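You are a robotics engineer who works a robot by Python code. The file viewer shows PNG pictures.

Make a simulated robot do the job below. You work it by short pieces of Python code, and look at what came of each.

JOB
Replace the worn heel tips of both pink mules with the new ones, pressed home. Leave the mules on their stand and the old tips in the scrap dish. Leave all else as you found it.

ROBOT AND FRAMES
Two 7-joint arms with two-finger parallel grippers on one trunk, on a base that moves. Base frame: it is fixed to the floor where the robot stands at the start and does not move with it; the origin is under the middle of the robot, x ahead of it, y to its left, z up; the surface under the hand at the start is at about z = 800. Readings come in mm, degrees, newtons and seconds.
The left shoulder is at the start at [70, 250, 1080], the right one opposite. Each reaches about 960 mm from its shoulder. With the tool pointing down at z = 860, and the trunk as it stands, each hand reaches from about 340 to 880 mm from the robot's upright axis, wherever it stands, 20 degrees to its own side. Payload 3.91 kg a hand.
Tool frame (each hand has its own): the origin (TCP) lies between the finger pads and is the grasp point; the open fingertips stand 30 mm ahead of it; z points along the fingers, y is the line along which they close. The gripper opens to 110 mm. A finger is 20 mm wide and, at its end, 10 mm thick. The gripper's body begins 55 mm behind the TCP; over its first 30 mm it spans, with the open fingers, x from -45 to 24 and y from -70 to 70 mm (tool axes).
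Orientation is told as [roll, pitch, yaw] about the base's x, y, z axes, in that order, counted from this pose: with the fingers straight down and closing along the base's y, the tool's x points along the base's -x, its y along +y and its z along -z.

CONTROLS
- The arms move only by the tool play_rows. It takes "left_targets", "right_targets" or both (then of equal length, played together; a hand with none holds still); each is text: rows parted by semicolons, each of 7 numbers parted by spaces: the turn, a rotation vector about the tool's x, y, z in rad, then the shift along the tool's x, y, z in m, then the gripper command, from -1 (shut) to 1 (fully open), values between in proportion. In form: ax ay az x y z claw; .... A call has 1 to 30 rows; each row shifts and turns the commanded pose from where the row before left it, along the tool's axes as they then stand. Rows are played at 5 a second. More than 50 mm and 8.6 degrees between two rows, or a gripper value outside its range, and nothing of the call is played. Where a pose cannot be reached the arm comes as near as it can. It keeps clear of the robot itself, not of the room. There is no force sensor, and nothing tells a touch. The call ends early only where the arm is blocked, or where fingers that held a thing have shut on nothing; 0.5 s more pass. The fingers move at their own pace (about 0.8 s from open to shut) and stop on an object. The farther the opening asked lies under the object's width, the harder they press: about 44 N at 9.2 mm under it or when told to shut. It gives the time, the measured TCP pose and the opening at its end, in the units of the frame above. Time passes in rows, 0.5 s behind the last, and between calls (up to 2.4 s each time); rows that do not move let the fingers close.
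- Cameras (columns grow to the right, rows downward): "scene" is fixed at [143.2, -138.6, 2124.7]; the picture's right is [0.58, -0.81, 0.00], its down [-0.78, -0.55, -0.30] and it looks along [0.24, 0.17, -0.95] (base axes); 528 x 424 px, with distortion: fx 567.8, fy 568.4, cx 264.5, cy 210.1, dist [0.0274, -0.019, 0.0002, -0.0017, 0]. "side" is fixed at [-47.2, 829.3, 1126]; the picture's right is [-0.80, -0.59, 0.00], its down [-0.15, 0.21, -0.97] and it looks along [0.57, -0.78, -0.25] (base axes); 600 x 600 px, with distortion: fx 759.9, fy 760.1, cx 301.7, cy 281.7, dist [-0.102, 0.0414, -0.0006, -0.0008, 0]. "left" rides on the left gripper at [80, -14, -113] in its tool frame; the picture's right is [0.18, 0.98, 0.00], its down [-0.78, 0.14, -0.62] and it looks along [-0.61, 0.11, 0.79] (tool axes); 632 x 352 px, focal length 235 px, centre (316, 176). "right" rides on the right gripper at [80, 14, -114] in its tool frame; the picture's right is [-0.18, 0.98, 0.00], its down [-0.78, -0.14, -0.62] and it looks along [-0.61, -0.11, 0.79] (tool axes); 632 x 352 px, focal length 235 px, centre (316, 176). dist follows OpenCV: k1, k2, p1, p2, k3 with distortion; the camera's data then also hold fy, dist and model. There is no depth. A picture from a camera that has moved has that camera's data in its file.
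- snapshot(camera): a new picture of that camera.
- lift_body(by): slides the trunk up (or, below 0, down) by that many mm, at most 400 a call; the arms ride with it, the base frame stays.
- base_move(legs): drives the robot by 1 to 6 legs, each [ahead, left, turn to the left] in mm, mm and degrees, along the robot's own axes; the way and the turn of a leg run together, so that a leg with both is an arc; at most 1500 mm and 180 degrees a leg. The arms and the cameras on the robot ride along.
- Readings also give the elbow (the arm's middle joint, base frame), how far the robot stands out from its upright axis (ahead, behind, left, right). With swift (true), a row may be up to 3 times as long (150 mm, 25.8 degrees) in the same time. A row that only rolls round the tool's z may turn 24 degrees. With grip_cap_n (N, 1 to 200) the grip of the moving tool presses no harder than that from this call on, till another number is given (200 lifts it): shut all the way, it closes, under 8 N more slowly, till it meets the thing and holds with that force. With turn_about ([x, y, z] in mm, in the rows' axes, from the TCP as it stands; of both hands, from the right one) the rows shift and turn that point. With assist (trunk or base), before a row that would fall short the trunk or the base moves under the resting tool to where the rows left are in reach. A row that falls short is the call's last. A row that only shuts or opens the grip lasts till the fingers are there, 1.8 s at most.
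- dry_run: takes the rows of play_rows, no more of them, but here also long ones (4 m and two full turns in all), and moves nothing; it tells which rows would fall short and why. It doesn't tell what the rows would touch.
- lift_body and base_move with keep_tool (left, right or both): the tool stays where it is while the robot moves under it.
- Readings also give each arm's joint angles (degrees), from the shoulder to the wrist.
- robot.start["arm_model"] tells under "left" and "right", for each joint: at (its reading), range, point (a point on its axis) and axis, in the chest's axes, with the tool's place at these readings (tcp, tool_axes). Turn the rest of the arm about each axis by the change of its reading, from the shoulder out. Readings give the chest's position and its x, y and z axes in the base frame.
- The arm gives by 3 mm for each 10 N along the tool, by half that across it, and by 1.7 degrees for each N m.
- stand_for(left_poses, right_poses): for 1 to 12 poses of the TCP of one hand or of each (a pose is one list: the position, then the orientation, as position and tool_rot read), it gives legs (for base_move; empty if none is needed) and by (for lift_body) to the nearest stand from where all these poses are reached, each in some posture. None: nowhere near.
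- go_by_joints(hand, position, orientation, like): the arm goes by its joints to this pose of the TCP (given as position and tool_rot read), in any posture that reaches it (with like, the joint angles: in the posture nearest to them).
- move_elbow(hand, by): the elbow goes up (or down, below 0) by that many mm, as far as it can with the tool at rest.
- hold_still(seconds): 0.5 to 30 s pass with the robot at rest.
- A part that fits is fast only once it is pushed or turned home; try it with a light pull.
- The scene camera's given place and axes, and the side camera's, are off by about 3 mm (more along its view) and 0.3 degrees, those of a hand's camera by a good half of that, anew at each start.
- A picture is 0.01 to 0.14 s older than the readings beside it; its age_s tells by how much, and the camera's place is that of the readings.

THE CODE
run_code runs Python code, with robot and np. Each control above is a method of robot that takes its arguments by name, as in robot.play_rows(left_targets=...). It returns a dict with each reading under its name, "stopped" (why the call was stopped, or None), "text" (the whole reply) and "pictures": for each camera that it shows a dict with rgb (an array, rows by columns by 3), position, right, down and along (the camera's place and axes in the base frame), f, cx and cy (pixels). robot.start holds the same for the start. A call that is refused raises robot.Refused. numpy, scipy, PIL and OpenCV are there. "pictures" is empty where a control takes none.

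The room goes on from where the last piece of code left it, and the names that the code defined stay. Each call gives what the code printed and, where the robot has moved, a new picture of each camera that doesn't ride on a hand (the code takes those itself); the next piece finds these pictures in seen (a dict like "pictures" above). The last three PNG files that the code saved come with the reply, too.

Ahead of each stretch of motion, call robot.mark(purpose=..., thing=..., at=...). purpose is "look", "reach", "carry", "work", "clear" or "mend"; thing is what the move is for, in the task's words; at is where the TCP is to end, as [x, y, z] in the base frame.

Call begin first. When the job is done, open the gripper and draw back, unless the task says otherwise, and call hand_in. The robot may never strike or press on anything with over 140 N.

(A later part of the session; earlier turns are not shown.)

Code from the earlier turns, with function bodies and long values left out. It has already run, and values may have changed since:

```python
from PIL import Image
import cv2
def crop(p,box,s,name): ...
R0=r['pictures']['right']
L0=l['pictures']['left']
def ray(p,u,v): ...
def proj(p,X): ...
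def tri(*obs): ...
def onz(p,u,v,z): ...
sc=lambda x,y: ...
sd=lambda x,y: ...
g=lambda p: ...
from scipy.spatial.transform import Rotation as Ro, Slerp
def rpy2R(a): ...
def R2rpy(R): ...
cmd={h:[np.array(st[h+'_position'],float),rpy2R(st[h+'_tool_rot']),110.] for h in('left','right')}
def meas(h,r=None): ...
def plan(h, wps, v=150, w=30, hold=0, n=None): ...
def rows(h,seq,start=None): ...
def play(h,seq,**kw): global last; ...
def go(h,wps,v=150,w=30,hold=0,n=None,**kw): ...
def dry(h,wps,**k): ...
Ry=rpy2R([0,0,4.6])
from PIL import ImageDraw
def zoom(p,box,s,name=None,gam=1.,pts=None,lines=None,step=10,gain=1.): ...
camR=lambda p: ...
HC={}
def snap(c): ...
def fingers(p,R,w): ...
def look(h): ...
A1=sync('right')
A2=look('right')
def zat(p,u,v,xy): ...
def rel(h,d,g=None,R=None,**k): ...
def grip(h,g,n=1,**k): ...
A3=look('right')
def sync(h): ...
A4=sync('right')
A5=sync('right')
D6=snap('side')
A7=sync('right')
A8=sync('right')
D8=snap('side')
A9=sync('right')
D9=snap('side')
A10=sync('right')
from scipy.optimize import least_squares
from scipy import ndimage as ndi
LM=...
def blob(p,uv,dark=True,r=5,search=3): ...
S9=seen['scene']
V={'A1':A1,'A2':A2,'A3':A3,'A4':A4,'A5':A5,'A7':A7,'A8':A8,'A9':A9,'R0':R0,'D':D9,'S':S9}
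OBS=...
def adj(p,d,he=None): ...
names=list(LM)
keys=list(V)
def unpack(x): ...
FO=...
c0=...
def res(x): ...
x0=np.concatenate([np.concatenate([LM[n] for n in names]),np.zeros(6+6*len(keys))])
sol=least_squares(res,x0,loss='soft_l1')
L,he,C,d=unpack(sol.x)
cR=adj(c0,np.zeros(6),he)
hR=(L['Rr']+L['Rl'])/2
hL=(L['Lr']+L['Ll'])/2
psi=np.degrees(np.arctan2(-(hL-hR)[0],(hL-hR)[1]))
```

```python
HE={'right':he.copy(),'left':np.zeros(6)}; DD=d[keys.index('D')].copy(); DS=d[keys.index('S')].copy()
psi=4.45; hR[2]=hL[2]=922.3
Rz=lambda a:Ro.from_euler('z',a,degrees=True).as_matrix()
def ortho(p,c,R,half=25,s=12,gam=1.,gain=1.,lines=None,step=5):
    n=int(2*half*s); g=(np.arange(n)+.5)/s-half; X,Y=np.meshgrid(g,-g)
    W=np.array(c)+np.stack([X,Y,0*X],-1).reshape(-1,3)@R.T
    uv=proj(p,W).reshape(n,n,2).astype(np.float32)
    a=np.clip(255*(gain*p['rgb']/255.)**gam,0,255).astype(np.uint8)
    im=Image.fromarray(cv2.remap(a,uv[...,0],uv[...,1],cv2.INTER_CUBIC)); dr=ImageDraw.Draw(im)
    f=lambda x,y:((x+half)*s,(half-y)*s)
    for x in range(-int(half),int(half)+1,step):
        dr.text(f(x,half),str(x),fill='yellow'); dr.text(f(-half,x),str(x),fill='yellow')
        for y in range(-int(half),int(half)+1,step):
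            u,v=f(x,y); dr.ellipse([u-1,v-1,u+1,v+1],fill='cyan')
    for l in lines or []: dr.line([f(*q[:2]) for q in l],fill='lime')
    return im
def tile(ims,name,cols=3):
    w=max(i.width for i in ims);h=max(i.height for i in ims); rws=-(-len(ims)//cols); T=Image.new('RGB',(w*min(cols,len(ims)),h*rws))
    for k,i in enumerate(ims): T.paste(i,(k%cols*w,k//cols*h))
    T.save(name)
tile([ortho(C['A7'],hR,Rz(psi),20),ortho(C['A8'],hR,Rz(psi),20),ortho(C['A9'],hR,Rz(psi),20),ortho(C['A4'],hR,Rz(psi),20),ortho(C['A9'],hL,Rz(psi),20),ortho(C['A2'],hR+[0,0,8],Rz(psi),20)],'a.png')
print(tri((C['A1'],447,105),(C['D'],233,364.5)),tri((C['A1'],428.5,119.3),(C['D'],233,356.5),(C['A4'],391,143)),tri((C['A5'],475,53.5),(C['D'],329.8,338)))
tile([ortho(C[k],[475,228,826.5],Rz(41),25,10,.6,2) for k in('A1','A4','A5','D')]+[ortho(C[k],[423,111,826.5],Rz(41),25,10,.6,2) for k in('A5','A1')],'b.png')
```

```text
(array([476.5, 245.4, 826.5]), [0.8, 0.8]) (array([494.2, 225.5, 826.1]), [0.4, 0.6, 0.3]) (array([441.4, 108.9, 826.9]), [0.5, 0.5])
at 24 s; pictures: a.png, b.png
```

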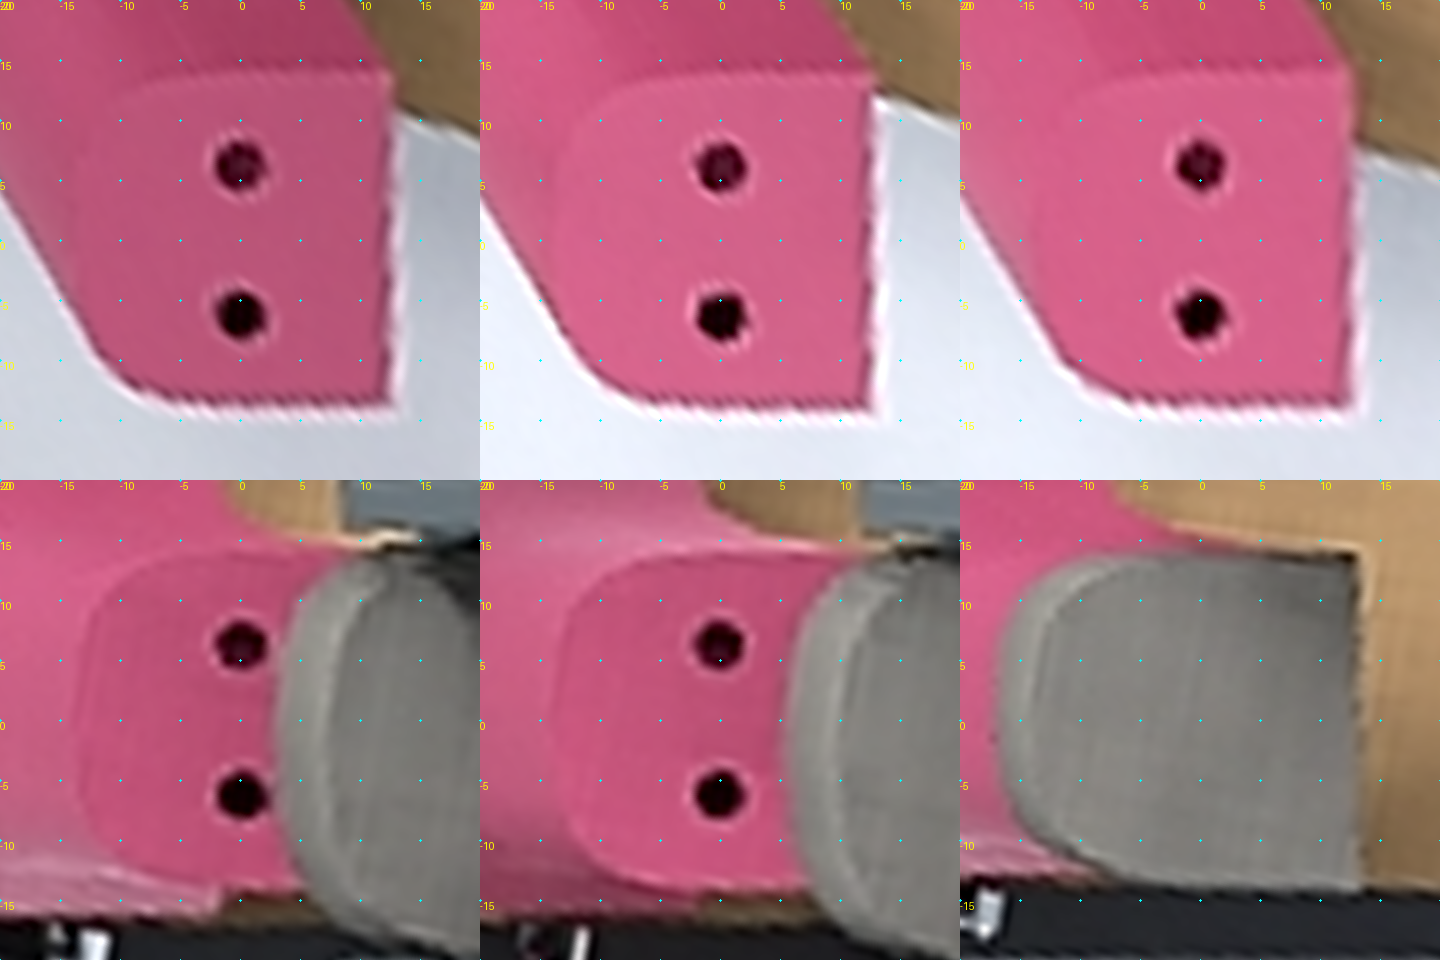

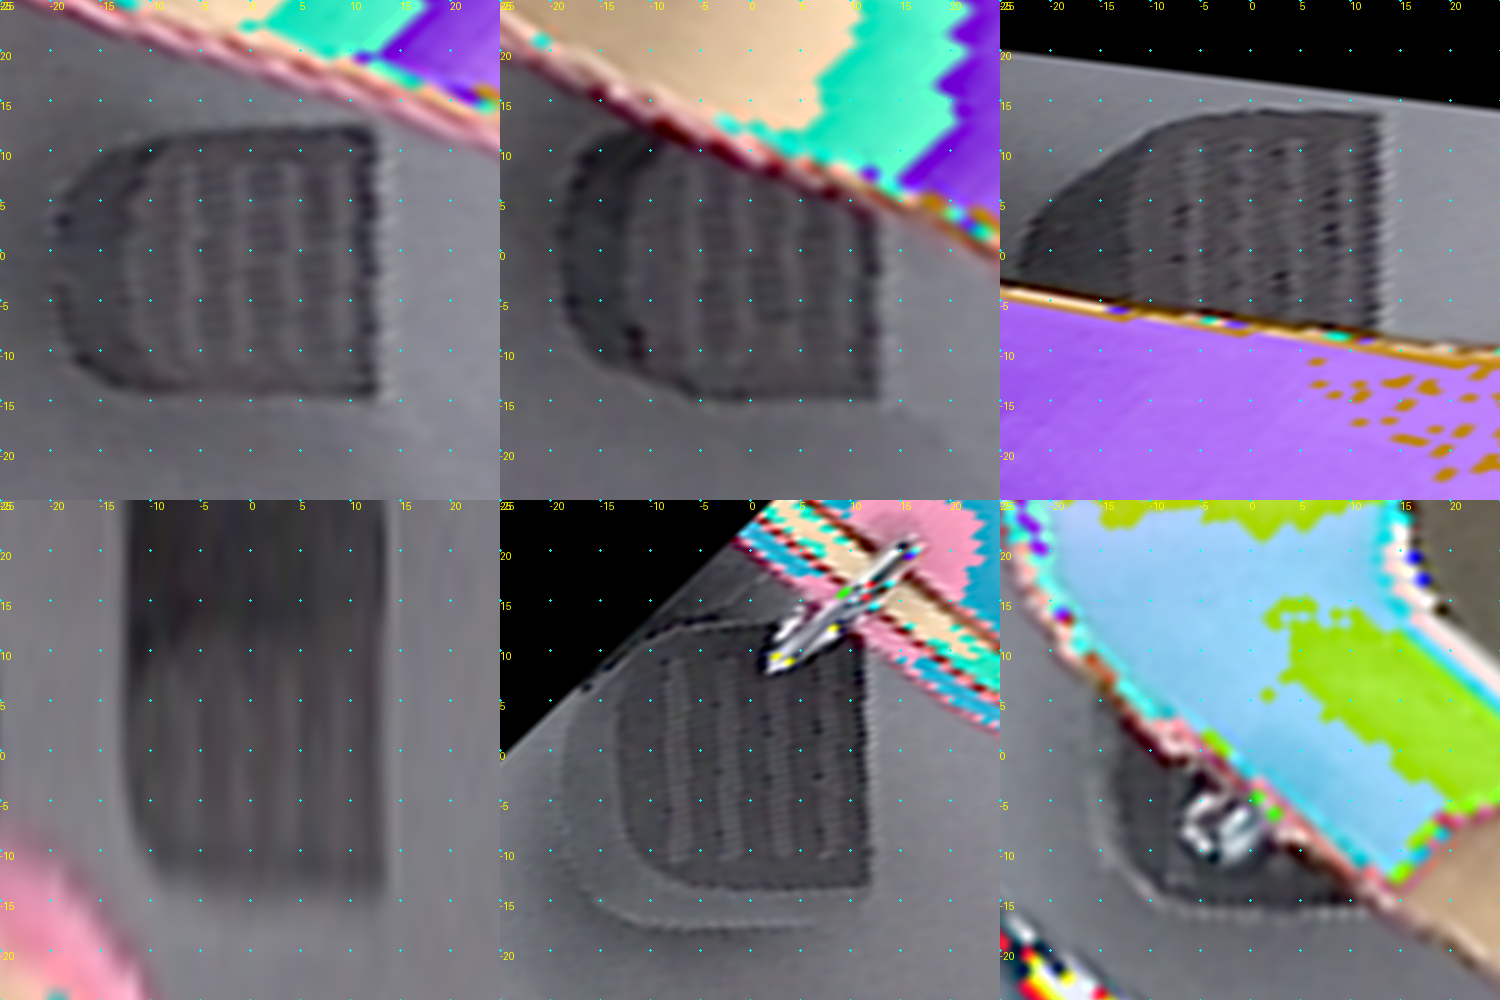

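```python
def box(p,R,x,y,z):
    c=lambda i,j,k:p+R@np.array([x[i],y[j],z[k]],float)
    return [np.array([c(0,0,k),c(1,0,k),c(1,1,k),c(0,1,k),c(0,0,k)]) for k in(0,1)]+[np.array([c(i,j,0),c(i,j,1)]) for i in(0,1) for j in(0,1)]
def toolpose(q,h='right'):
    c=CT[h]; R=Ro.from_matrix(camR(q)@camR(c).T).as_matrix(); return q['position']-R@c['position'],R
CT={'right':cR,'left':{'position':HC['left'][0],'right':HC['left'][1][:,0],'down':HC['left'][1][:,1],'along':HC['left'][1][:,2],'f':235.4,'cx':316.,'cy':176.}}
p,R=toolpose(C['A8']); print(p,R2rpy(R))
Dc=lambda q:adj(q,DD)
zoom(Dc(D8),(225,140,365,305),7,'a.png',.7,lines=box(p,R,(-24,24),(-62,62),(-55,-100))+box(p,R,(-10,10),(13.9,30),(-50,5))+box(p,R,(-10,10),(13.9,24),(5,30)))
zoom(C['D'],(180,280,330,410),9,'b.png',.7)
zoom(C['A7'],(270,55,380,215),7,'c.png',.7)
```

```text
[396.1872889  241.18271193 956.9584065 ] [ 0.04 -0.48  4.61]
at 24 s; pictures: a.png, b.png, c.png
```

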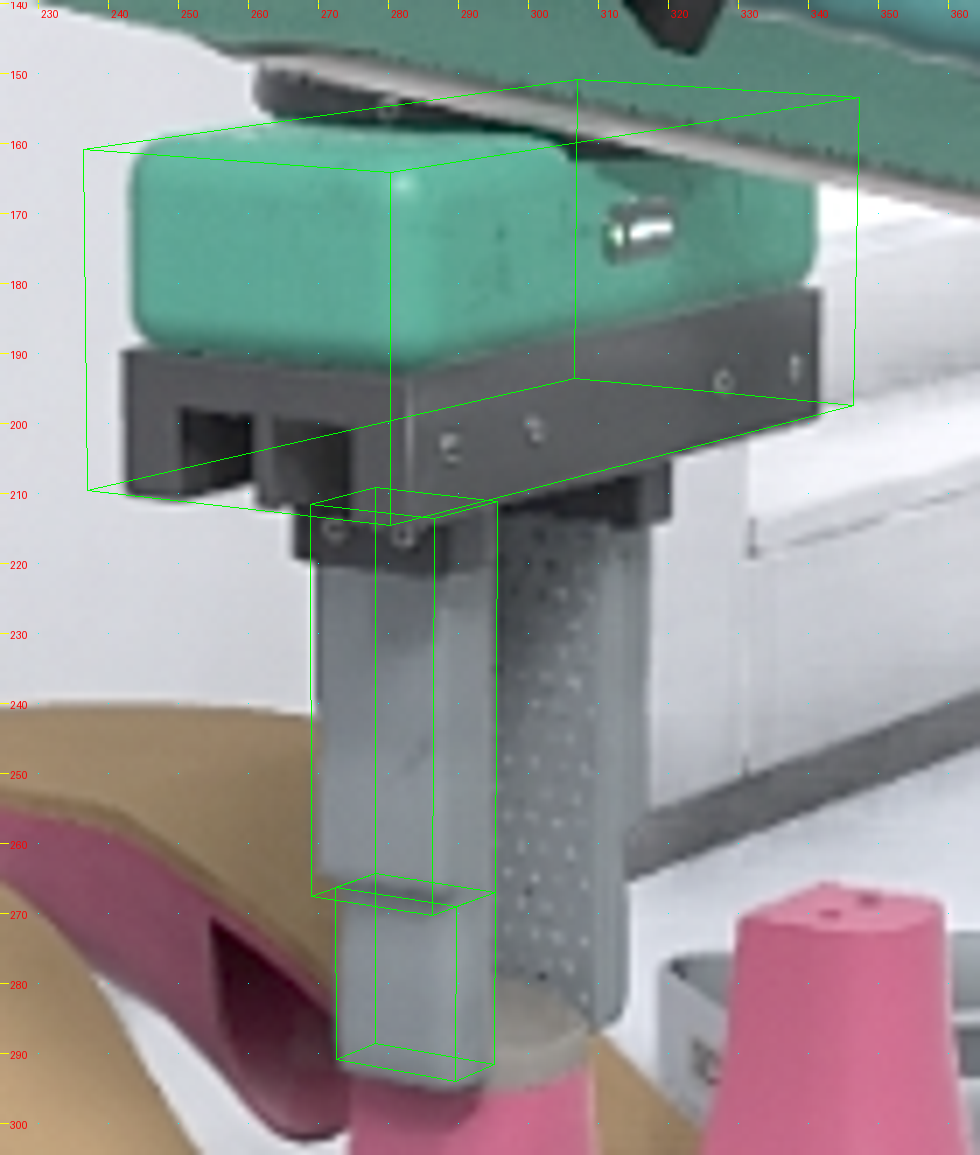

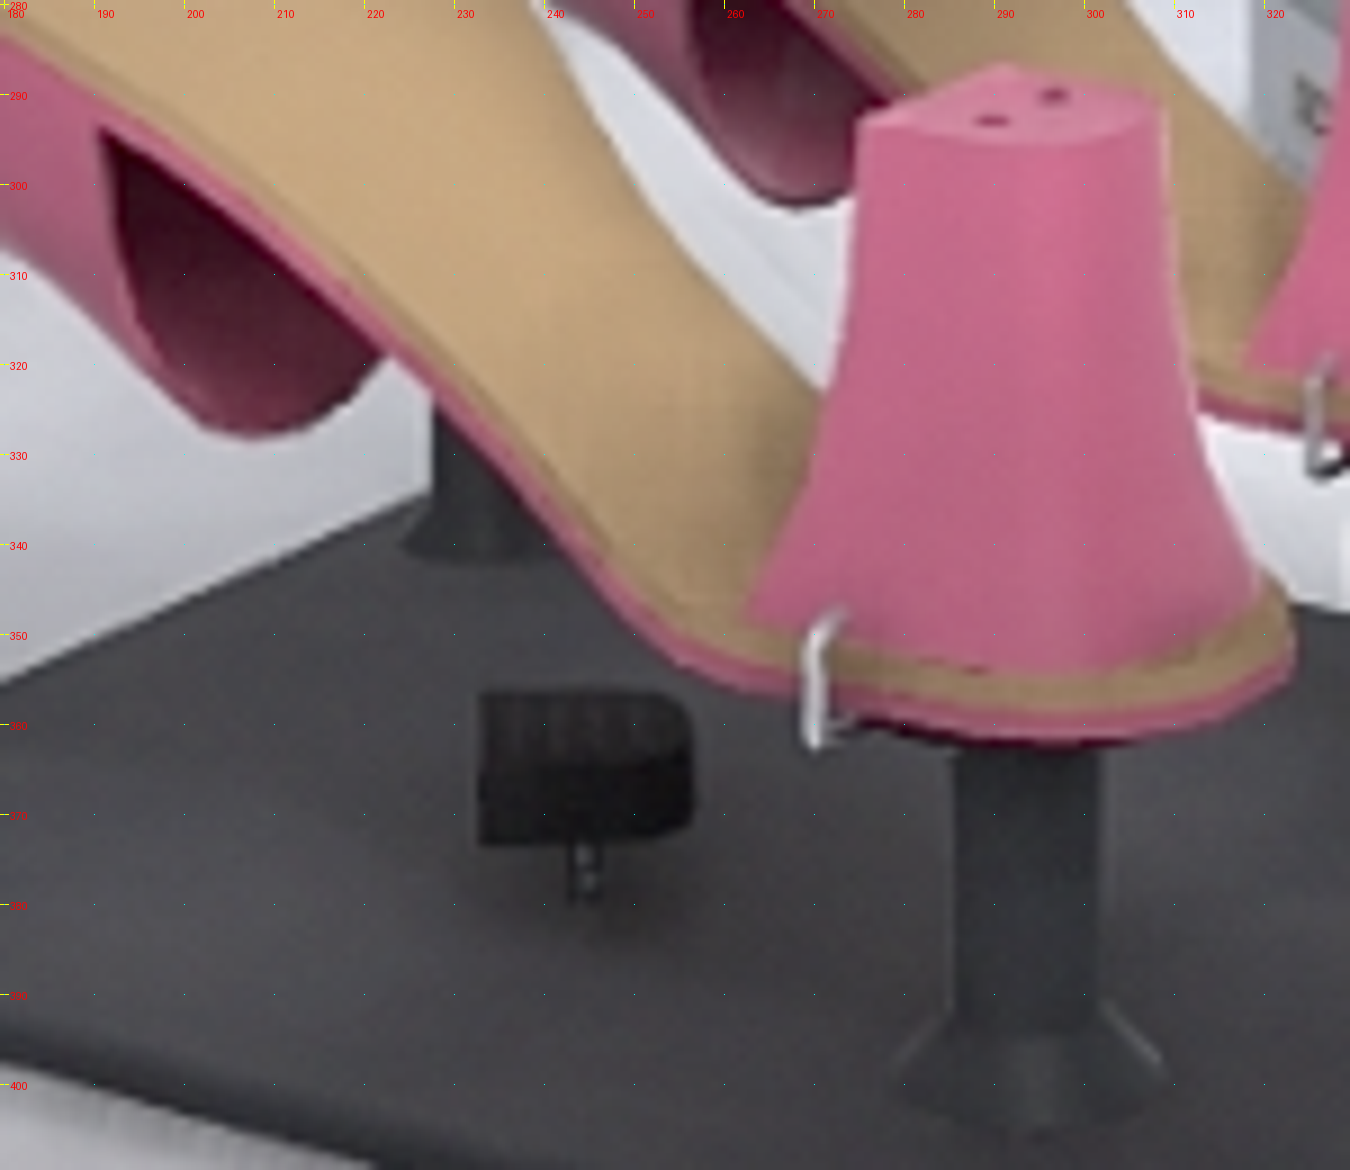

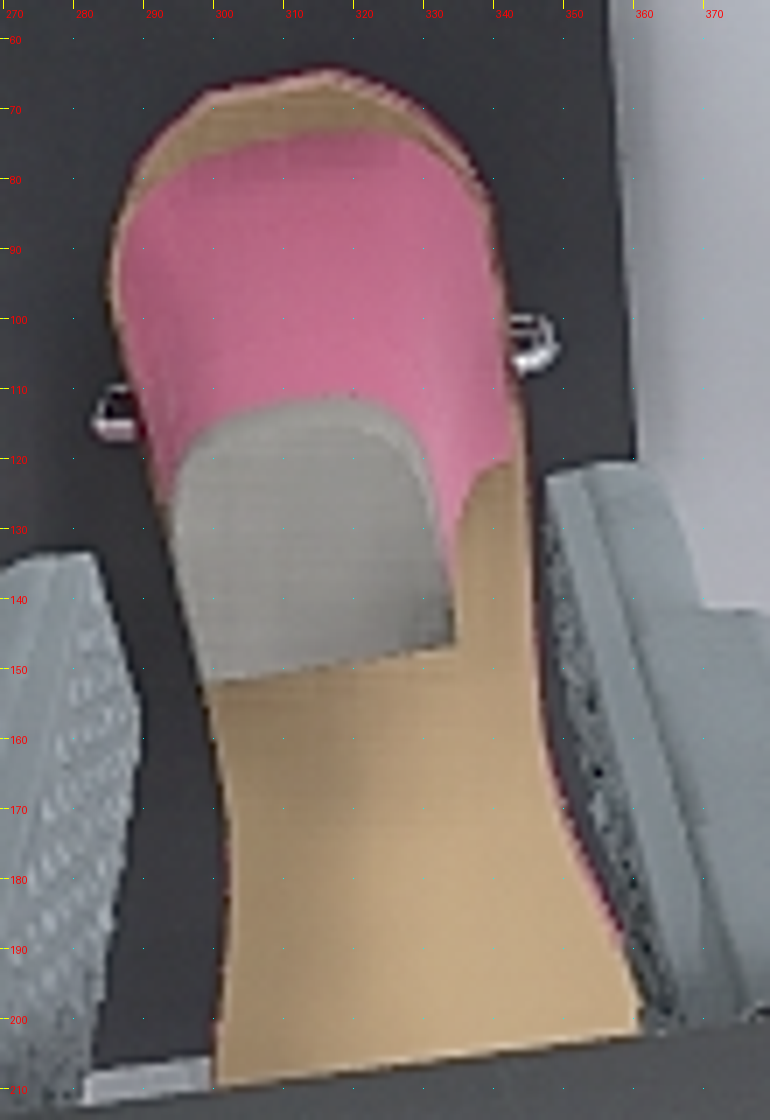

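```python
RS=Rz(psi); toL=lambda X:(np.array(X)-[*hL[:2],0])@RS; toR=lambda X:(np.array(X)-[*hR[:2],0])@RS
frL=lambda X:np.array(X,float)@RS.T+[*hL[:2],0]; frR=lambda X:np.array(X,float)@RS.T+[*hR[:2],0]
edgeA=np.array([(339.5,85),(341.5,100),(344,112),(345.3,125),(345.8,140),(346.5,155),(349,168),(354,180),(359,190),(362,201)])
for uv in[(280,358.8),(268,357.3),(260,355.7),(255,353.5),(250,349.3),(245,344),(240,338),(235,331.5),(228,324),(220,316.5),(210,307),(200,299.5),(191,293.5)]:
    o,dd=ray(C['D'],*uv); X=o+np.arange(700,900,.2)[:,None]*dd; q=proj(C['A7'],X)
    e=np.abs(q[:,0]-np.interp(q[:,1],edgeA[:,1],edgeA[:,0])); i=e.argmin(); print(uv,toL(X[i]).round(1),q[i].round())
print('clip bottom',toL(tri((C['D'],270,362.5),(C['A7'],347,100))[0]),'top',toL(tri((C['D'],270,350),(C['A7'],348,105))[0]))
print('clipR',toR(tri((C['A5'],498,20),(C['A1'],333.5,76))[0]))
print('vamp low',toL(zat(C['D'],208,328,frL([115,0,0])[:2])), toL(zat(C['D'],208,328,frL([105,0,0])[:2])))
for x in(-4,0,4): print(x,proj(C['D'],frL([x,0,830])),proj(C['D'],frR([x,0,830])))
print('post bottom',zat(C['D'],293.5,399,hL[:2]),'cone top',zat(C['D'],293.5,391,hL[:2]),'heel under',toL(zat(C['D'],297,362.5,frL([-15,18,0])[:2])))
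N1=np.array([475.6,228,826.5]); 
for nm,v,off in[('top',364.5,[12.5,13.9]),('under',373.2,[12.5,13.9]),('pin',380,[0,6.25])]:
    xy=N1+Rz(42)@np.array([*off,0]); print(nm,zat(C['D'],proj(C['D'],xy)[0,0],v,xy[:2]))
print('plate corners',[toL(tri((C['D'],*a),(C['A9'],*b))[0]).round(1) for a,b in[((305,427),(353,22)),((396.5,361.5),(173.5,59))]])
pc=tri((C['D'],305,427),(C['A9'],353,22))[0]; print('table',zat(C['D'],305,431.5,pc[:2]))
print('left table', tri((C['D'],95,456),(C['S'],154,137)),tri((C['D'],267,516),(C['S'],109,198)))
print('mug',tri((C['D'],518,227),(C['S'],423,356)))
```

```text
(280, 358.8) [-6.000e-01  2.580e+01  8.582e+02] [341.  94.]
(268, 357.3) [ 13.3  26.8 857.4] [343. 108.]
(260, 355.7) [ 23.   27.  857.3] [344. 117.]
(255, 353.5) [ 29.2  27.  858.5] [345. 123.]
(250, 349.3) [ 35.8  26.4 861.6] [345. 130.]
(245, 344) [ 42.6  25.6 865.8] [346. 138.]
(240, 338) [ 49.4  24.8 870.8] [346. 146.]
(235, 331.5) [ 56.3  24.  876.4] [346. 155.]
(228, 324) [ 64.8  24.5 883.3] [348. 165.]
(220, 316.5) [ 73.3  26.8 890.6] [352. 175.]
(210, 307) [ 83.   30.7 900.4] [358. 188.]
(200, 299.5) [ 94.2  33.  907.4] [362. 200.]
(191, 293.5) [107.   31.9 911.7] [362. 212.]
clip bottom [  7.53170712  31.52024014 854.4       ] top [  7.60037003  31.11368707 867.6       ]
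clipR [  7.74034502 -31.93503037 856.9       ]
vamp low [112.97506876  -1.66104203 863.2       ] [109.04494126   3.25872401 865.2       ]
-4 [[296.59784137 377.49144847]] [[347.60778044 347.08463287]]
0 [[293.34684276 376.7288019 ]] [[344.57516249 346.47323074]]
4 [[290.11246313 375.96966563]] [[341.5560103  345.86434535]]
post bottom [397.7 241.  804.9] cone top [397.7 241.  814. ] heel under [-15.62012091  17.57452902 854.7       ]
top [475.6 246.7 827.6]
under [475.8 246.9 817.4]
pin [471.8 232.9 805.8]
plate corners [array([-44.9,  49.5, 804.2]), array([ -45.1, -158.6,  804.9])]
table [349.2 287.1 799.4]
left table (array([480.3, 437.9, 795.2]), [1.2, 1.2]) (array([287.9, 424.1, 797.9]), [1.3, 1.3])
mug (array([ 393.3, -376.9,  896. ]), [1.0, 1.0])
at 24 s; pictures: none, as the robot has not moved
```

```python
xs=[-33,-25,-10,13,25,36,43,56,65,83,107,130,160,200,240]
zs=[858,858,858,857,857,861.5,866,876,883,900,912,918,920,922,925]
ws=[8,20,26,27,27,26.5,25.6,24,24.5,31,37,42,43,33,5]
pts=[]
for x in np.arange(-33,240,2.):
    z=np.interp(x,xs,zs); w=np.interp(x,xs,ws)
    for y in np.linspace(-w,w,25): pts+=[(x,y,z),(x,y,z+8)]
    if x>102:
        dep=np.interp(x,[102,160,240],[50,32,5])
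        for t in np.linspace(0,np.pi,30): pts.append((x,w*np.cos(t),z-dep*np.sin(t)))
for z in np.arange(805,922.5,1.5):
    for t in np.linspace(0,2*np.pi,40):
        if z<853: r_=np.interp(z,[805,814],[16.5,8.8]); pts.append((r_*np.cos(t),r_*np.sin(t),z))
        elif z>864: r_=np.interp(z,[865,885,922],[26,18,14]); k=max(abs(np.cos(t)),abs(np.sin(t))); pts.append((r_*np.cos(t)/k,r_*np.sin(t)/k,z))
        elif z<858: pts.append((22*np.cos(t),22*np.sin(t),z))
        if z<890: pts.append((195+9*np.cos(t),9*np.sin(t),z))
for y in np.arange(-33,34,2): pts.append((7.6,y,853))
for z in range(853,869,2): pts+=[(7.6,33,z),(7.6,-33,z)]
pts=np.array(pts); SH=np.vstack([frL(pts),frR(pts)])
def hand_boxes(w):
    B={}
    for s,n in((1,'+'),(-1,'-')):
        B['tip'+n]=((-10,10),sorted((s*w/2,s*(w/2+10))),(5,30)); B['fin'+n]=((-10,10),sorted((s*w/2,s*(w/2+16))),(-48,5)); B['car'+n]=((-12,12),sorted((s*w/2,s*(w/2+17))),(-55,-48))
    B['body']=((-24,24),(-57,57),(-102,-55)); B['bodydoc']=((-45,24),(-70,70),(-85,-55)); B['wrist']=((-40,40),(-40,40),(-200,-102)); B['cam']=((55,110),(-40,40),(-145,-95))
    return B
def clear(p,R,w,pr=True):
    Q=(SH-p)@R; o={}
    for n,b in hand_boxes(w).items():
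        b=np.array(b,float); dd=np.maximum(b[:,0]-Q,Q-b[:,1]); sdist=np.linalg.norm(np.maximum(dd,0),axis=1)+np.minimum(dd.max(1),0)
        zmin=min((p+R@np.array([x,y,z]))[2] for x in b[0] for y in b[1] for z in b[2]); o[n]=(round(sdist.min(),1),round(zmin))
    if pr: print({k:(float(a),int(b)) for k,(a,b) in o.items()})
    return o
def slant(phi,a):
    phi,a=np.radians([phi,a]); z=np.array([np.cos(a)*np.cos(phi),np.cos(a)*np.sin(phi),-np.sin(a)]); x=np.array([np.sin(a)*np.cos(phi),np.sin(a)*np.sin(phi),np.cos(a)])
    return np.array([x,np.cross(z,x),z]).T
N2=np.array([422.5,110.5,817]); y2=43
for a in(30,35,40):
    R=slant(y2+90,a); E=N2+Rz(y2)@[-.6,8.7,6.2]; print(a,(E-30*R[:,2]).round(1)); clear(E-30*R[:,2],R,36)
N1=np.array([475.6,228,817]); y1=42
for th in(-8,0,8):
  for a in(20,25,30):
    ph=psi-90+th; R=slant(ph,a); E=N1+Rz(ph)@[11,1.8,5.5]; print(th,a,(E-30*R[:,2]).round(1)); clear(E-30*R[:,2],R,42)
RG=slant(y2+90,35); E=N2+Rz(y2)@[-.6,8.7,6.2]; G2=E-30*RG[:,2]
RI=slant(psi+90,35); I2=hR+RS@[-.6,8.7,6.2]-30*RI[:,2]
dry('right',[([530,-135,890],None,None),(G2-50*RG[:,2],RG,35),(G2,RG,35),(G2-60*RG[:,2],RG,35),(I2+[10,-50,30],RI,35),(I2+[0,0,20],RI,35),(I2,RI,35)])
print(G2,I2,R2rpy(RG))
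```

```text
30 [433.8  97.5 838.2]
{'tip+': (11.0, 815), 'fin+': (11.0, 827), 'car+': (21.9, 852), 'tip-': (11.1, 815), 'fin-': (11.1, 827), 'car-': (48.2, 852), 'body': (5.0, 845), 'bodydoc': (-6.1, 827), 'wrist': (28.6, 855), 'cam': (26.5, 933)}
35 [432.9  98.5 840.4]
{'tip+': (10.6, 815), 'fin+': (7.4, 829), 'car+': (15.4, 858), 'tip-': (9.6, 815), 'fin-': (9.2, 829), 'car-': (45.6, 858), 'body': (3.9, 852), 'bodydoc': (-8.0, 835), 'wrist': (26.3, 866), 'cam': (30.1, 940)}
40 [431.8  99.6 842.5]
{'tip+': (10.2, 816), 'fin+': (3.5, 832), 'car+': (9.3, 864), 'tip-': (8.5, 816), 'fin-': (7.5, 832), 'car-': (42.4, 864), 'body': (-3.8, 859), 'bodydoc': (-8.7, 843), 'wrist': (24.9, 877), 'cam': (36.2, 946)}
-8 20 [478.5 245.  832.8]
{'tip+': (24.8, 813), 'fin+': (13.9, 822), 'car+': (19.7, 838), 'tip-': (21.9, 813), 'fin-': (12.5, 822), 'car-': (17.3, 838), 'body': (11.3, 829), 'bodydoc': (11.3, 809), 'wrist': (32.7, 830), 'cam': (15.7, 917)}
-8 25 [478.4 244.  835.2]
{'tip+': (23.2, 813), 'fin+': (9.1, 824), 'car+': (15.1, 845), 'tip-': (20.8, 813), 'fin-': (7.7, 824), 'car-': (11.0, 845), 'body': (4.4, 837), 'bodydoc': (4.4, 818), 'wrist': (24.2, 842), 'cam': (10.2, 925)}
-8 30 [478.3 242.8 837.5]
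{'tip+': (21.8, 814), 'fin+': (4.3, 826), 'car+': (10.8, 851), 'tip-': (19.9, 814), 'fin-': (2.7, 826), 'car-': (4.7, 851), 'body': (-2.1, 844), 'bodydoc': (-2.1, 826), 'wrist': (15.9, 854), 'cam': (7.4, 933)}
0 20 [476.1 245.3 832.8]
{'tip+': (24.1, 813), 'fin+': (9.1, 822), 'car+': (13.3, 838), 'tip-': (20.9, 813), 'fin-': (13.6, 822), 'car-': (19.6, 838), 'body': (14.2, 829), 'bodydoc': (10.5, 809), 'wrist': (40.7, 830), 'cam': (24.2, 917)}
0 25 [476.1 244.3 835.2]
{'tip+': (22.6, 813), 'fin+': (4.1, 824), 'car+': (9.8, 845), 'tip-': (19.7, 813), 'fin-': (9.1, 824), 'car-': (13.4, 845), 'body': (7.3, 837), 'bodydoc': (7.3, 818), 'wrist': (32.5, 842), 'cam': (18.6, 925)}
0 30 [476.2 243.1 837.5]
{'tip+': (21.2, 814), 'fin+': (-0.2, 826), 'car+': (5.5, 851), 'tip-': (18.9, 814), 'fin-': (4.1, 826), 'car-': (6.6, 851), 'body': (0.3, 844), 'bodydoc': (0.3, 826), 'wrist': (24.2, 854), 'cam': (14.0, 933)}
8 20 [473.7 245.2 832.8]
{'tip+': (23.6, 813), 'fin+': (4.5, 822), 'car+': (6.9, 838), 'tip-': (20.4, 813), 'fin-': (15.0, 822), 'car-': (23.0, 838), 'body': (6.2, 829), 'bodydoc': (1.9, 809), 'wrist': (48.0, 830), 'cam': (32.1, 917)}
8 25 [473.9 244.2 835.2]
{'tip+': (22.2, 813), 'fin+': (-0.3, 824), 'car+': (3.8, 845), 'tip-': (18.9, 813), 'fin-': (10.8, 824), 'car-': (16.5, 845), 'body': (5.9, 837), 'bodydoc': (0.8, 818), 'wrist': (40.0, 842), 'cam': (26.2, 925)}
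8 30 [474.1 243.  837.5]
{'tip+': (21.0, 814), 'fin+': (-4.2, 826), 'car+': (0.7, 851), 'tip-': (17.7, 814), 'fin-': (6.1, 826), 'car-': (10.2, 851), 'body': (4.5, 844), 'bodydoc': (0.2, 826), 'wrist': (31.7, 854), 'cam': (21.1, 933)}
every row is in reach
[432.88761257  98.48088179 840.40729309] [406.73868039 115.16493372 945.70729309] [ -0.  55. -47.]
at 24 s; pictures: scene, side
```

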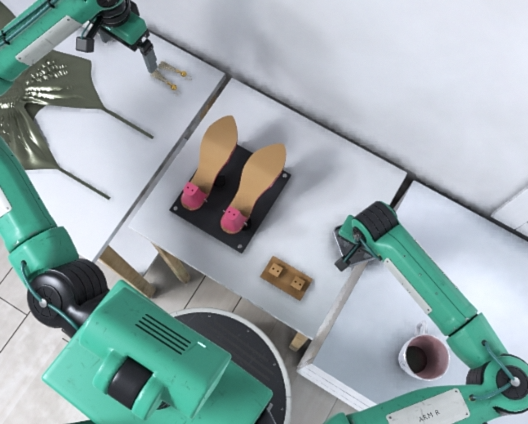

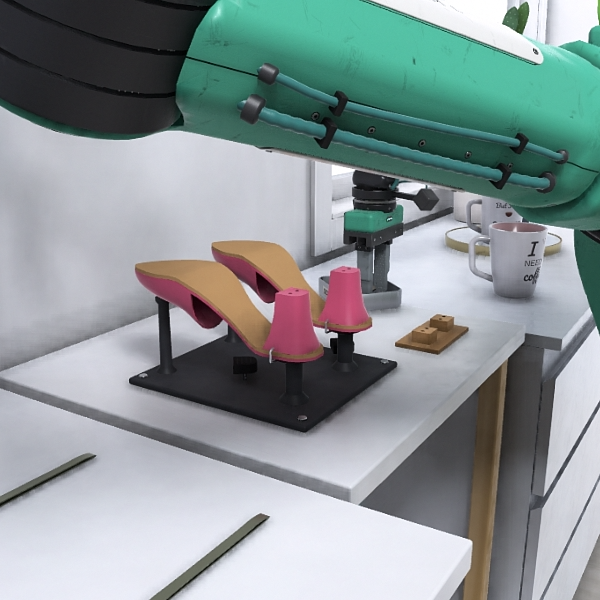

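```python
rimA=np.array([(506,150),(497,153),(489.5,158),(485,165),(484,171),(488,178),(494,186),(499,192.5)])
rimD=np.array([(191,293.5),(191.8,302),(193.3,311),(196,319),(200,325),(204,327.4),(208,328),(213,327),(218,323.7),(222,319)])
tt=np.linspace(0,len(rimD)-1,200); rD=np.stack([np.interp(tt,range(len(rimD)),rimD[:,i]) for i in(0,1)],1)
for uv in rimA:
    o,dd=ray(C['A5'],*uv); X=o+np.arange(150,300,.3)[:,None]*dd; Xs=toR(X)*[1,-1,1]; q=proj(C['D'],frL(Xs))
    e=np.linalg.norm(q[:,None]-rD[None],axis=2).min(1); idx=[i for i in range(1,len(e)-1) if e[i]<e[i-1] and e[i]<=e[i+1] and e[i]<3]
    print(uv,[(Xs[i].round(1),e[i].round(1)) for i in idx])
zoom(C['A5'],(440,120,560,220),9,'a.png',.6,pts=frR(pts[(np.abs(pts[:,0]-103)<.5)]))
zoom(C['D'],(180,260,300,340),9,'b.png',.6,pts=np.vstack([frR(pts[(np.abs(pts[:,0]-103)<.5)]),frL(pts[(np.abs(pts[:,0]-103)<.5)])]))
for ph in(133,130):
  for a in(22,26,30):
    R=slant(ph,a); E=N2+Rz(ph-90)@[-.6,3+10*np.sin(np.radians(a)),-2+10*np.cos(np.radians(a))]; p=E-30*R[:,2]; print(ph,a,p.round(1),[toR(p+R@[x,y,-55]).round() for x in(24,-24,-45) for y in (55,)]); clear(p,R,36)
```

```text
[506. 150.] [(array([102.2,   5.6, 867.8]), np.float64(0.0))]
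[497. 153.] [(array([102.9,  13.3, 869.4]), np.float64(0.1))]
[489.5 158. ] [(array([103.5,  21.5, 873.9]), np.float64(0.1))]
[485. 165.] [(array([102.4,  30.1, 883.1]), np.float64(0.1))]
[484. 171.] [(array([ 99.8,  36.7, 892.9]), np.float64(0.1)), (array([100.3,  36.2, 892.3]), np.float64(0.1))]
[488. 178.] [(array([100.5,  37.6, 900.3]), np.float64(0.2)), (array([101. ,  37.2, 899.8]), np.float64(0.0)), (array([101.6,  36.8, 899.2]), np.float64(0.2))]
[494. 186.] [(array([101.9,  37.3, 907.8]), np.float64(0.1)), (array([102.4,  36.8, 907.3]), np.float64(0.1))]
[499.  192.5] [(array([103.1,  36.8, 913.5]), np.float64(0.3))]
133 22 [436.4  94.7 835.5] [array([ 97., -37., 878.]), array([108., -51., 834.]), array([113., -57., 814.])]
{'tip+': (13.2, 815), 'fin+': (16.1, 824), 'car+': (33.1, 842), 'tip-': (13.8, 815), 'fin-': (14.4, 824), 'car-': (54.8, 842), 'body': (8.9, 834), 'bodydoc': (1.5, 814), 'wrist': (37.9, 837), 'cam': (29.7, 922)}
133 26 [435.4  95.8 837.1] [array([ 94., -34., 883.]), array([107., -50., 840.]), array([113., -57., 821.])]
{'tip+': (12.4, 815), 'fin+': (13.7, 826), 'car+': (27.6, 847), 'tip-': (12.5, 815), 'fin-': (12.6, 826), 'car-': (51.7, 847), 'body': (6.8, 840), 'bodydoc': (-2.5, 821), 'wrist': (33.5, 846), 'cam': (27.2, 928)}
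133 30 [434.3  96.9 838.7] [array([ 91., -30., 887.]), array([106., -49., 845.]), array([112., -57., 827.])]
{'tip+': (11.5, 815), 'fin+': (11.0, 828), 'car+': (22.1, 852), 'tip-': (11.0, 815), 'fin-': (11.0, 828), 'car-': (48.8, 852), 'body': (5.0, 845), 'bodydoc': (-6.1, 827), 'wrist': (29.1, 855), 'cam': (26.9, 934)}
130 22 [435.6  94.  835.5] [array([ 96., -41., 878.]), array([106., -56., 834.]), array([111., -62., 814.])]
{'tip+': (14.2, 815), 'fin+': (16.2, 824), 'car+': (35.0, 842), 'tip-': (13.7, 815), 'fin-': (14.1, 824), 'car-': (55.8, 842), 'body': (12.5, 834), 'bodydoc': (5.5, 814), 'wrist': (43.2, 837), 'cam': (34.4, 922)}
130 26 [434.6  95.1 837.1] [array([ 93., -38., 883.]), array([105., -55., 840.]), array([111., -62., 821.])]
{'tip+': (13.4, 815), 'fin+': (13.8, 826), 'car+': (29.6, 847), 'tip-': (12.3, 815), 'fin-': (12.4, 826), 'car-': (52.6, 847), 'body': (10.2, 840), 'bodydoc': (0.7, 821), 'wrist': (38.5, 846), 'cam': (31.6, 928)}
130 30 [433.6  96.3 838.7] [array([ 90., -34., 887.]), array([104., -53., 845.]), array([110., -62., 827.])]
{'tip+': (12.6, 815), 'fin+': (11.2, 828), 'car+': (24.2, 852), 'tip-': (10.9, 815), 'fin-': (10.9, 828), 'car-': (49.3, 852), 'body': (8.5, 845), 'bodydoc': (-2.9, 827), 'wrist': (33.9, 855), 'cam': (30.5, 934)}
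at 24 s; pictures: a.png, b.png
```

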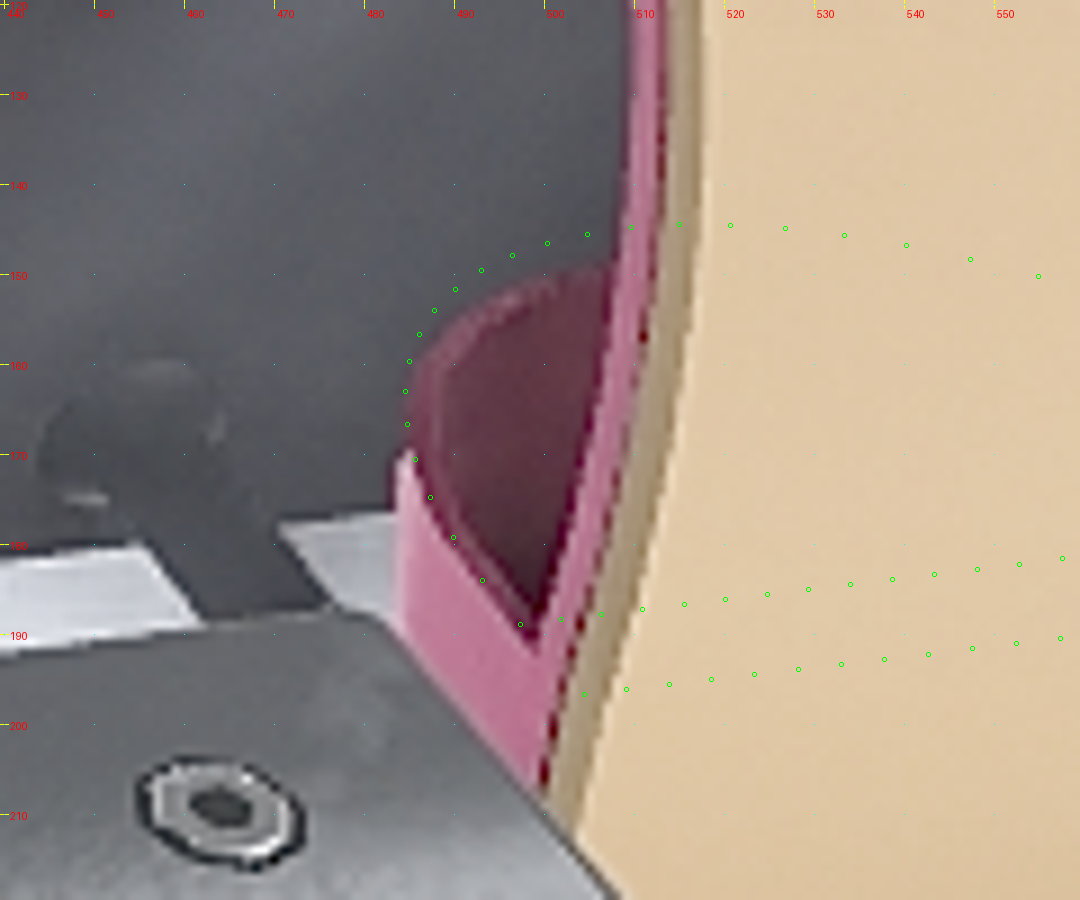

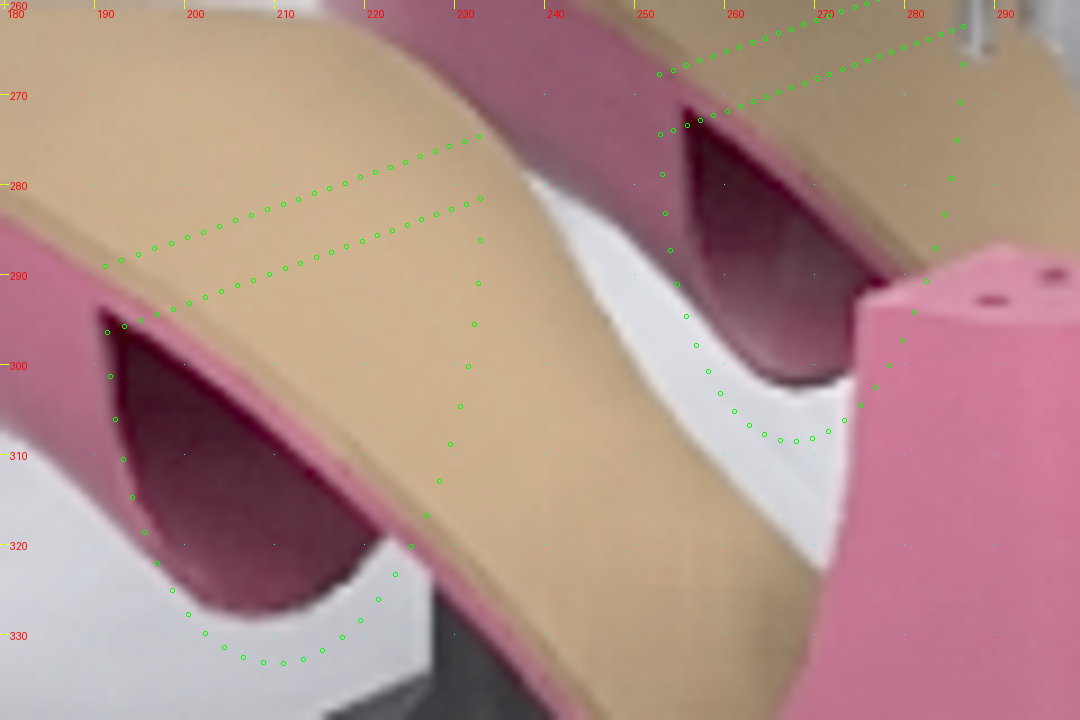

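```python
a2=25; RG=slant(132.3,a2); Eoff=np.array([-.6,3+10*np.sin(np.radians(a2)),-1.5+10*np.cos(np.radians(a2))])
G2=N2+Rz(42.3)@Eoff-30*RG[:,2]
wp=[([531,-136,885],None,36),([500,-10,895],Slerp([0,1],Ro.from_matrix(np.array([Ry,RG])))(.75).as_matrix(),36),(G2-42*RG[:,2],RG,36)]
dry('right',wp+[(G2,RG,36)])
robot.mark(purpose='reach',thing='new heel tip under the right mule',at=list(G2.round()))
r=go('right',wp,v=130,w=32,hold=1)
print(r['right_elbow'])
B1=sync('right'); D=snap('side')
zoom(B1,(0,0,632,352),2.5,'a.png',0.7,step=50)
```

```text
every row is in reach
STOPPED t: 29.2
left_position: [516.4, 463.0, 1137.9]
left_tool_rot: [-0.1, 0.3, 0.1]
left_width: 110.0
left_joint angles: [120.7, 67.8, -91.6, 95.0, 104.8, -115.3, 30.5]
left_elbow: [212.9, 614.3, 1168.8]
right_position: [467.0, 64.9, 859.5]
right_tool_rot: [1.3, 63.8, -47.0]
right_width: 37.7
right_joint angles: [71.0, 24.8, -84.6, 93.6, -45.6, 65.5, -79.9]
right_elbow: [421.3, -399.0, 959.3]
right joints allow a turn about the tool's z of: [300.0, -100.0]
trunk travel left (down, up): [-516.0, 424.0]
robot x, y, heading: [1.6, 0.0, -0.3]
stands out: [646.0, 290.0, 685.0, 469.0]
chest position: [3.1, 1.6, 1080.2]
chest axes: [[1.0, 0.0001, -0.0034], [-0.0001, 1.0, -0.0016], [0.0034, 0.0016, 1.0]]
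stopped in row 20 (right hand): the arm was blocked; the commanded pose is now the measured one
right t 29.2 pos [467.   64.9 859.5] rot [1.3, 63.8, -47.0] w 37.7 | err [ 5.9 -2.3  4.5] [-0.5  -1.23 -0.47] q [71.0, 24.8, -84.6, 93.6, -45.6, 65.5, -79.9]
[421.3, -399.0, 959.3]
pose [467.1  64.8 858.6] [  1.11  63.85 -47.12] err [ 6.  -2.4  3.6]
at 29 s; pictures: scene, side, a.png
```

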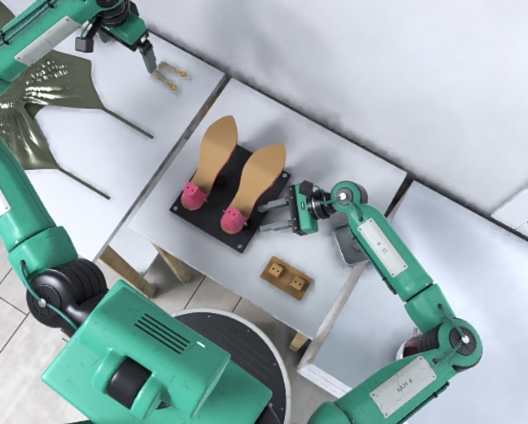

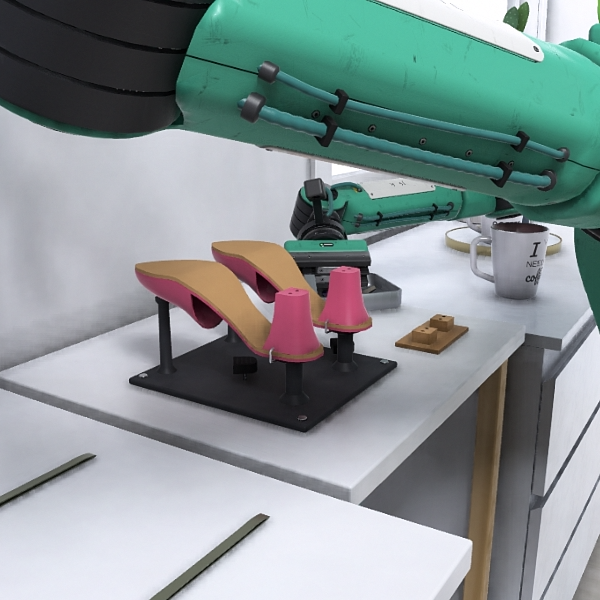

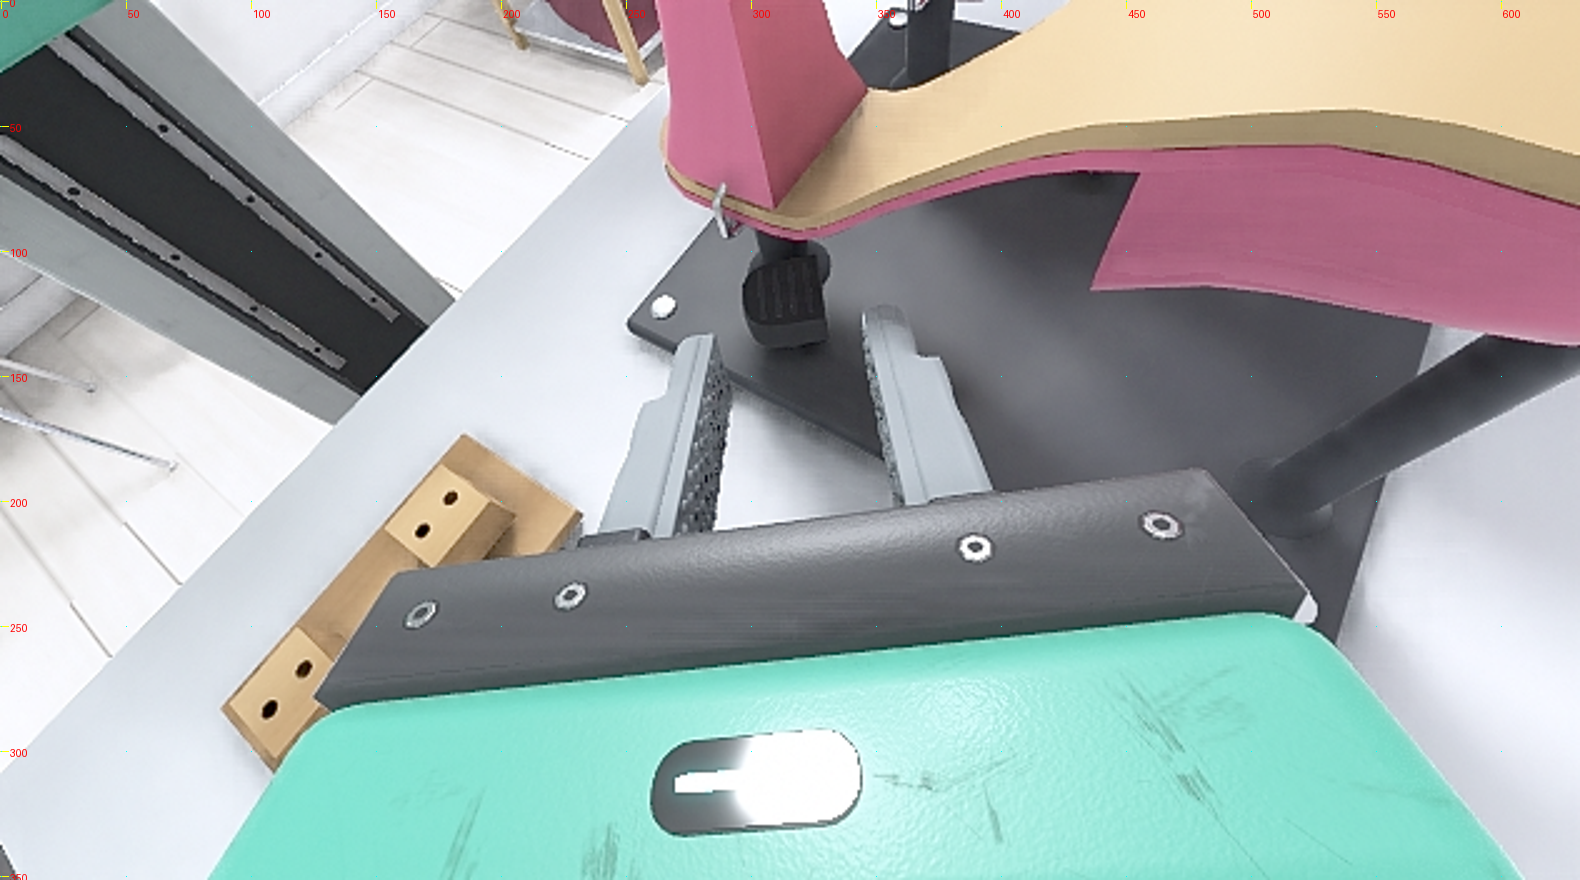

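```python
Db=D
robot.mark(purpose='mend',thing='right elbow clear of the mug',at=list(cmd['right'][0].round()))
r=robot.move_elbow(hand='right',by=130); last=r; print(r['text'])
B1=sync('right'); D=snap('side'); Sx=snap('scene')
tile([zoom(q,(440,170,580,320),4,step=20) for q in(D9,Db,D)]+[zoom(q,(380,310,470,400),6,step=20) for q in(S9,Sx)],'a.png')
zoom(B1,(240,60,400,190),7,'b.png',.6)
```

```text
t: 30.6
left_position: [516.7, 460.5, 1137.2]
left_tool_rot: [-0.1, 0.3, 0.0]
left_width: 110.0
left_joint angles: [120.6, 67.8, -91.7, 95.1, 104.8, -115.2, 30.5]
left_elbow: [214.7, 612.3, 1169.9]
right_position: [466.6, 65.6, 857.8]
right_tool_rot: [1.1, 63.9, -47.1]
right_width: 37.7
right_joint angles: [91.4, 22.0, -112.4, 93.5, -17.3, 54.7, -100.1]
right_elbow: [449.5, -381.3, 1081.6]
trunk travel left (down, up): [-516.0, 424.0]
robot x, y, heading: [1.7, -0.1, -0.3]
stands out: [641.0, 290.0, 685.0, 460.0]
chest position: [4.2, 1.1, 1081.5]
chest axes: [[1.0, -0.0001, -0.0039], [0.0001, 1.0, -0.0013], [0.0039, 0.0013, 1.0]]
pose [467.2  65.9 858.4] [  0.98  63.96 -47.18] err [ 0.1  1.2 -0.2]
at 31 s; pictures: scene, side, a.png, b.png
```

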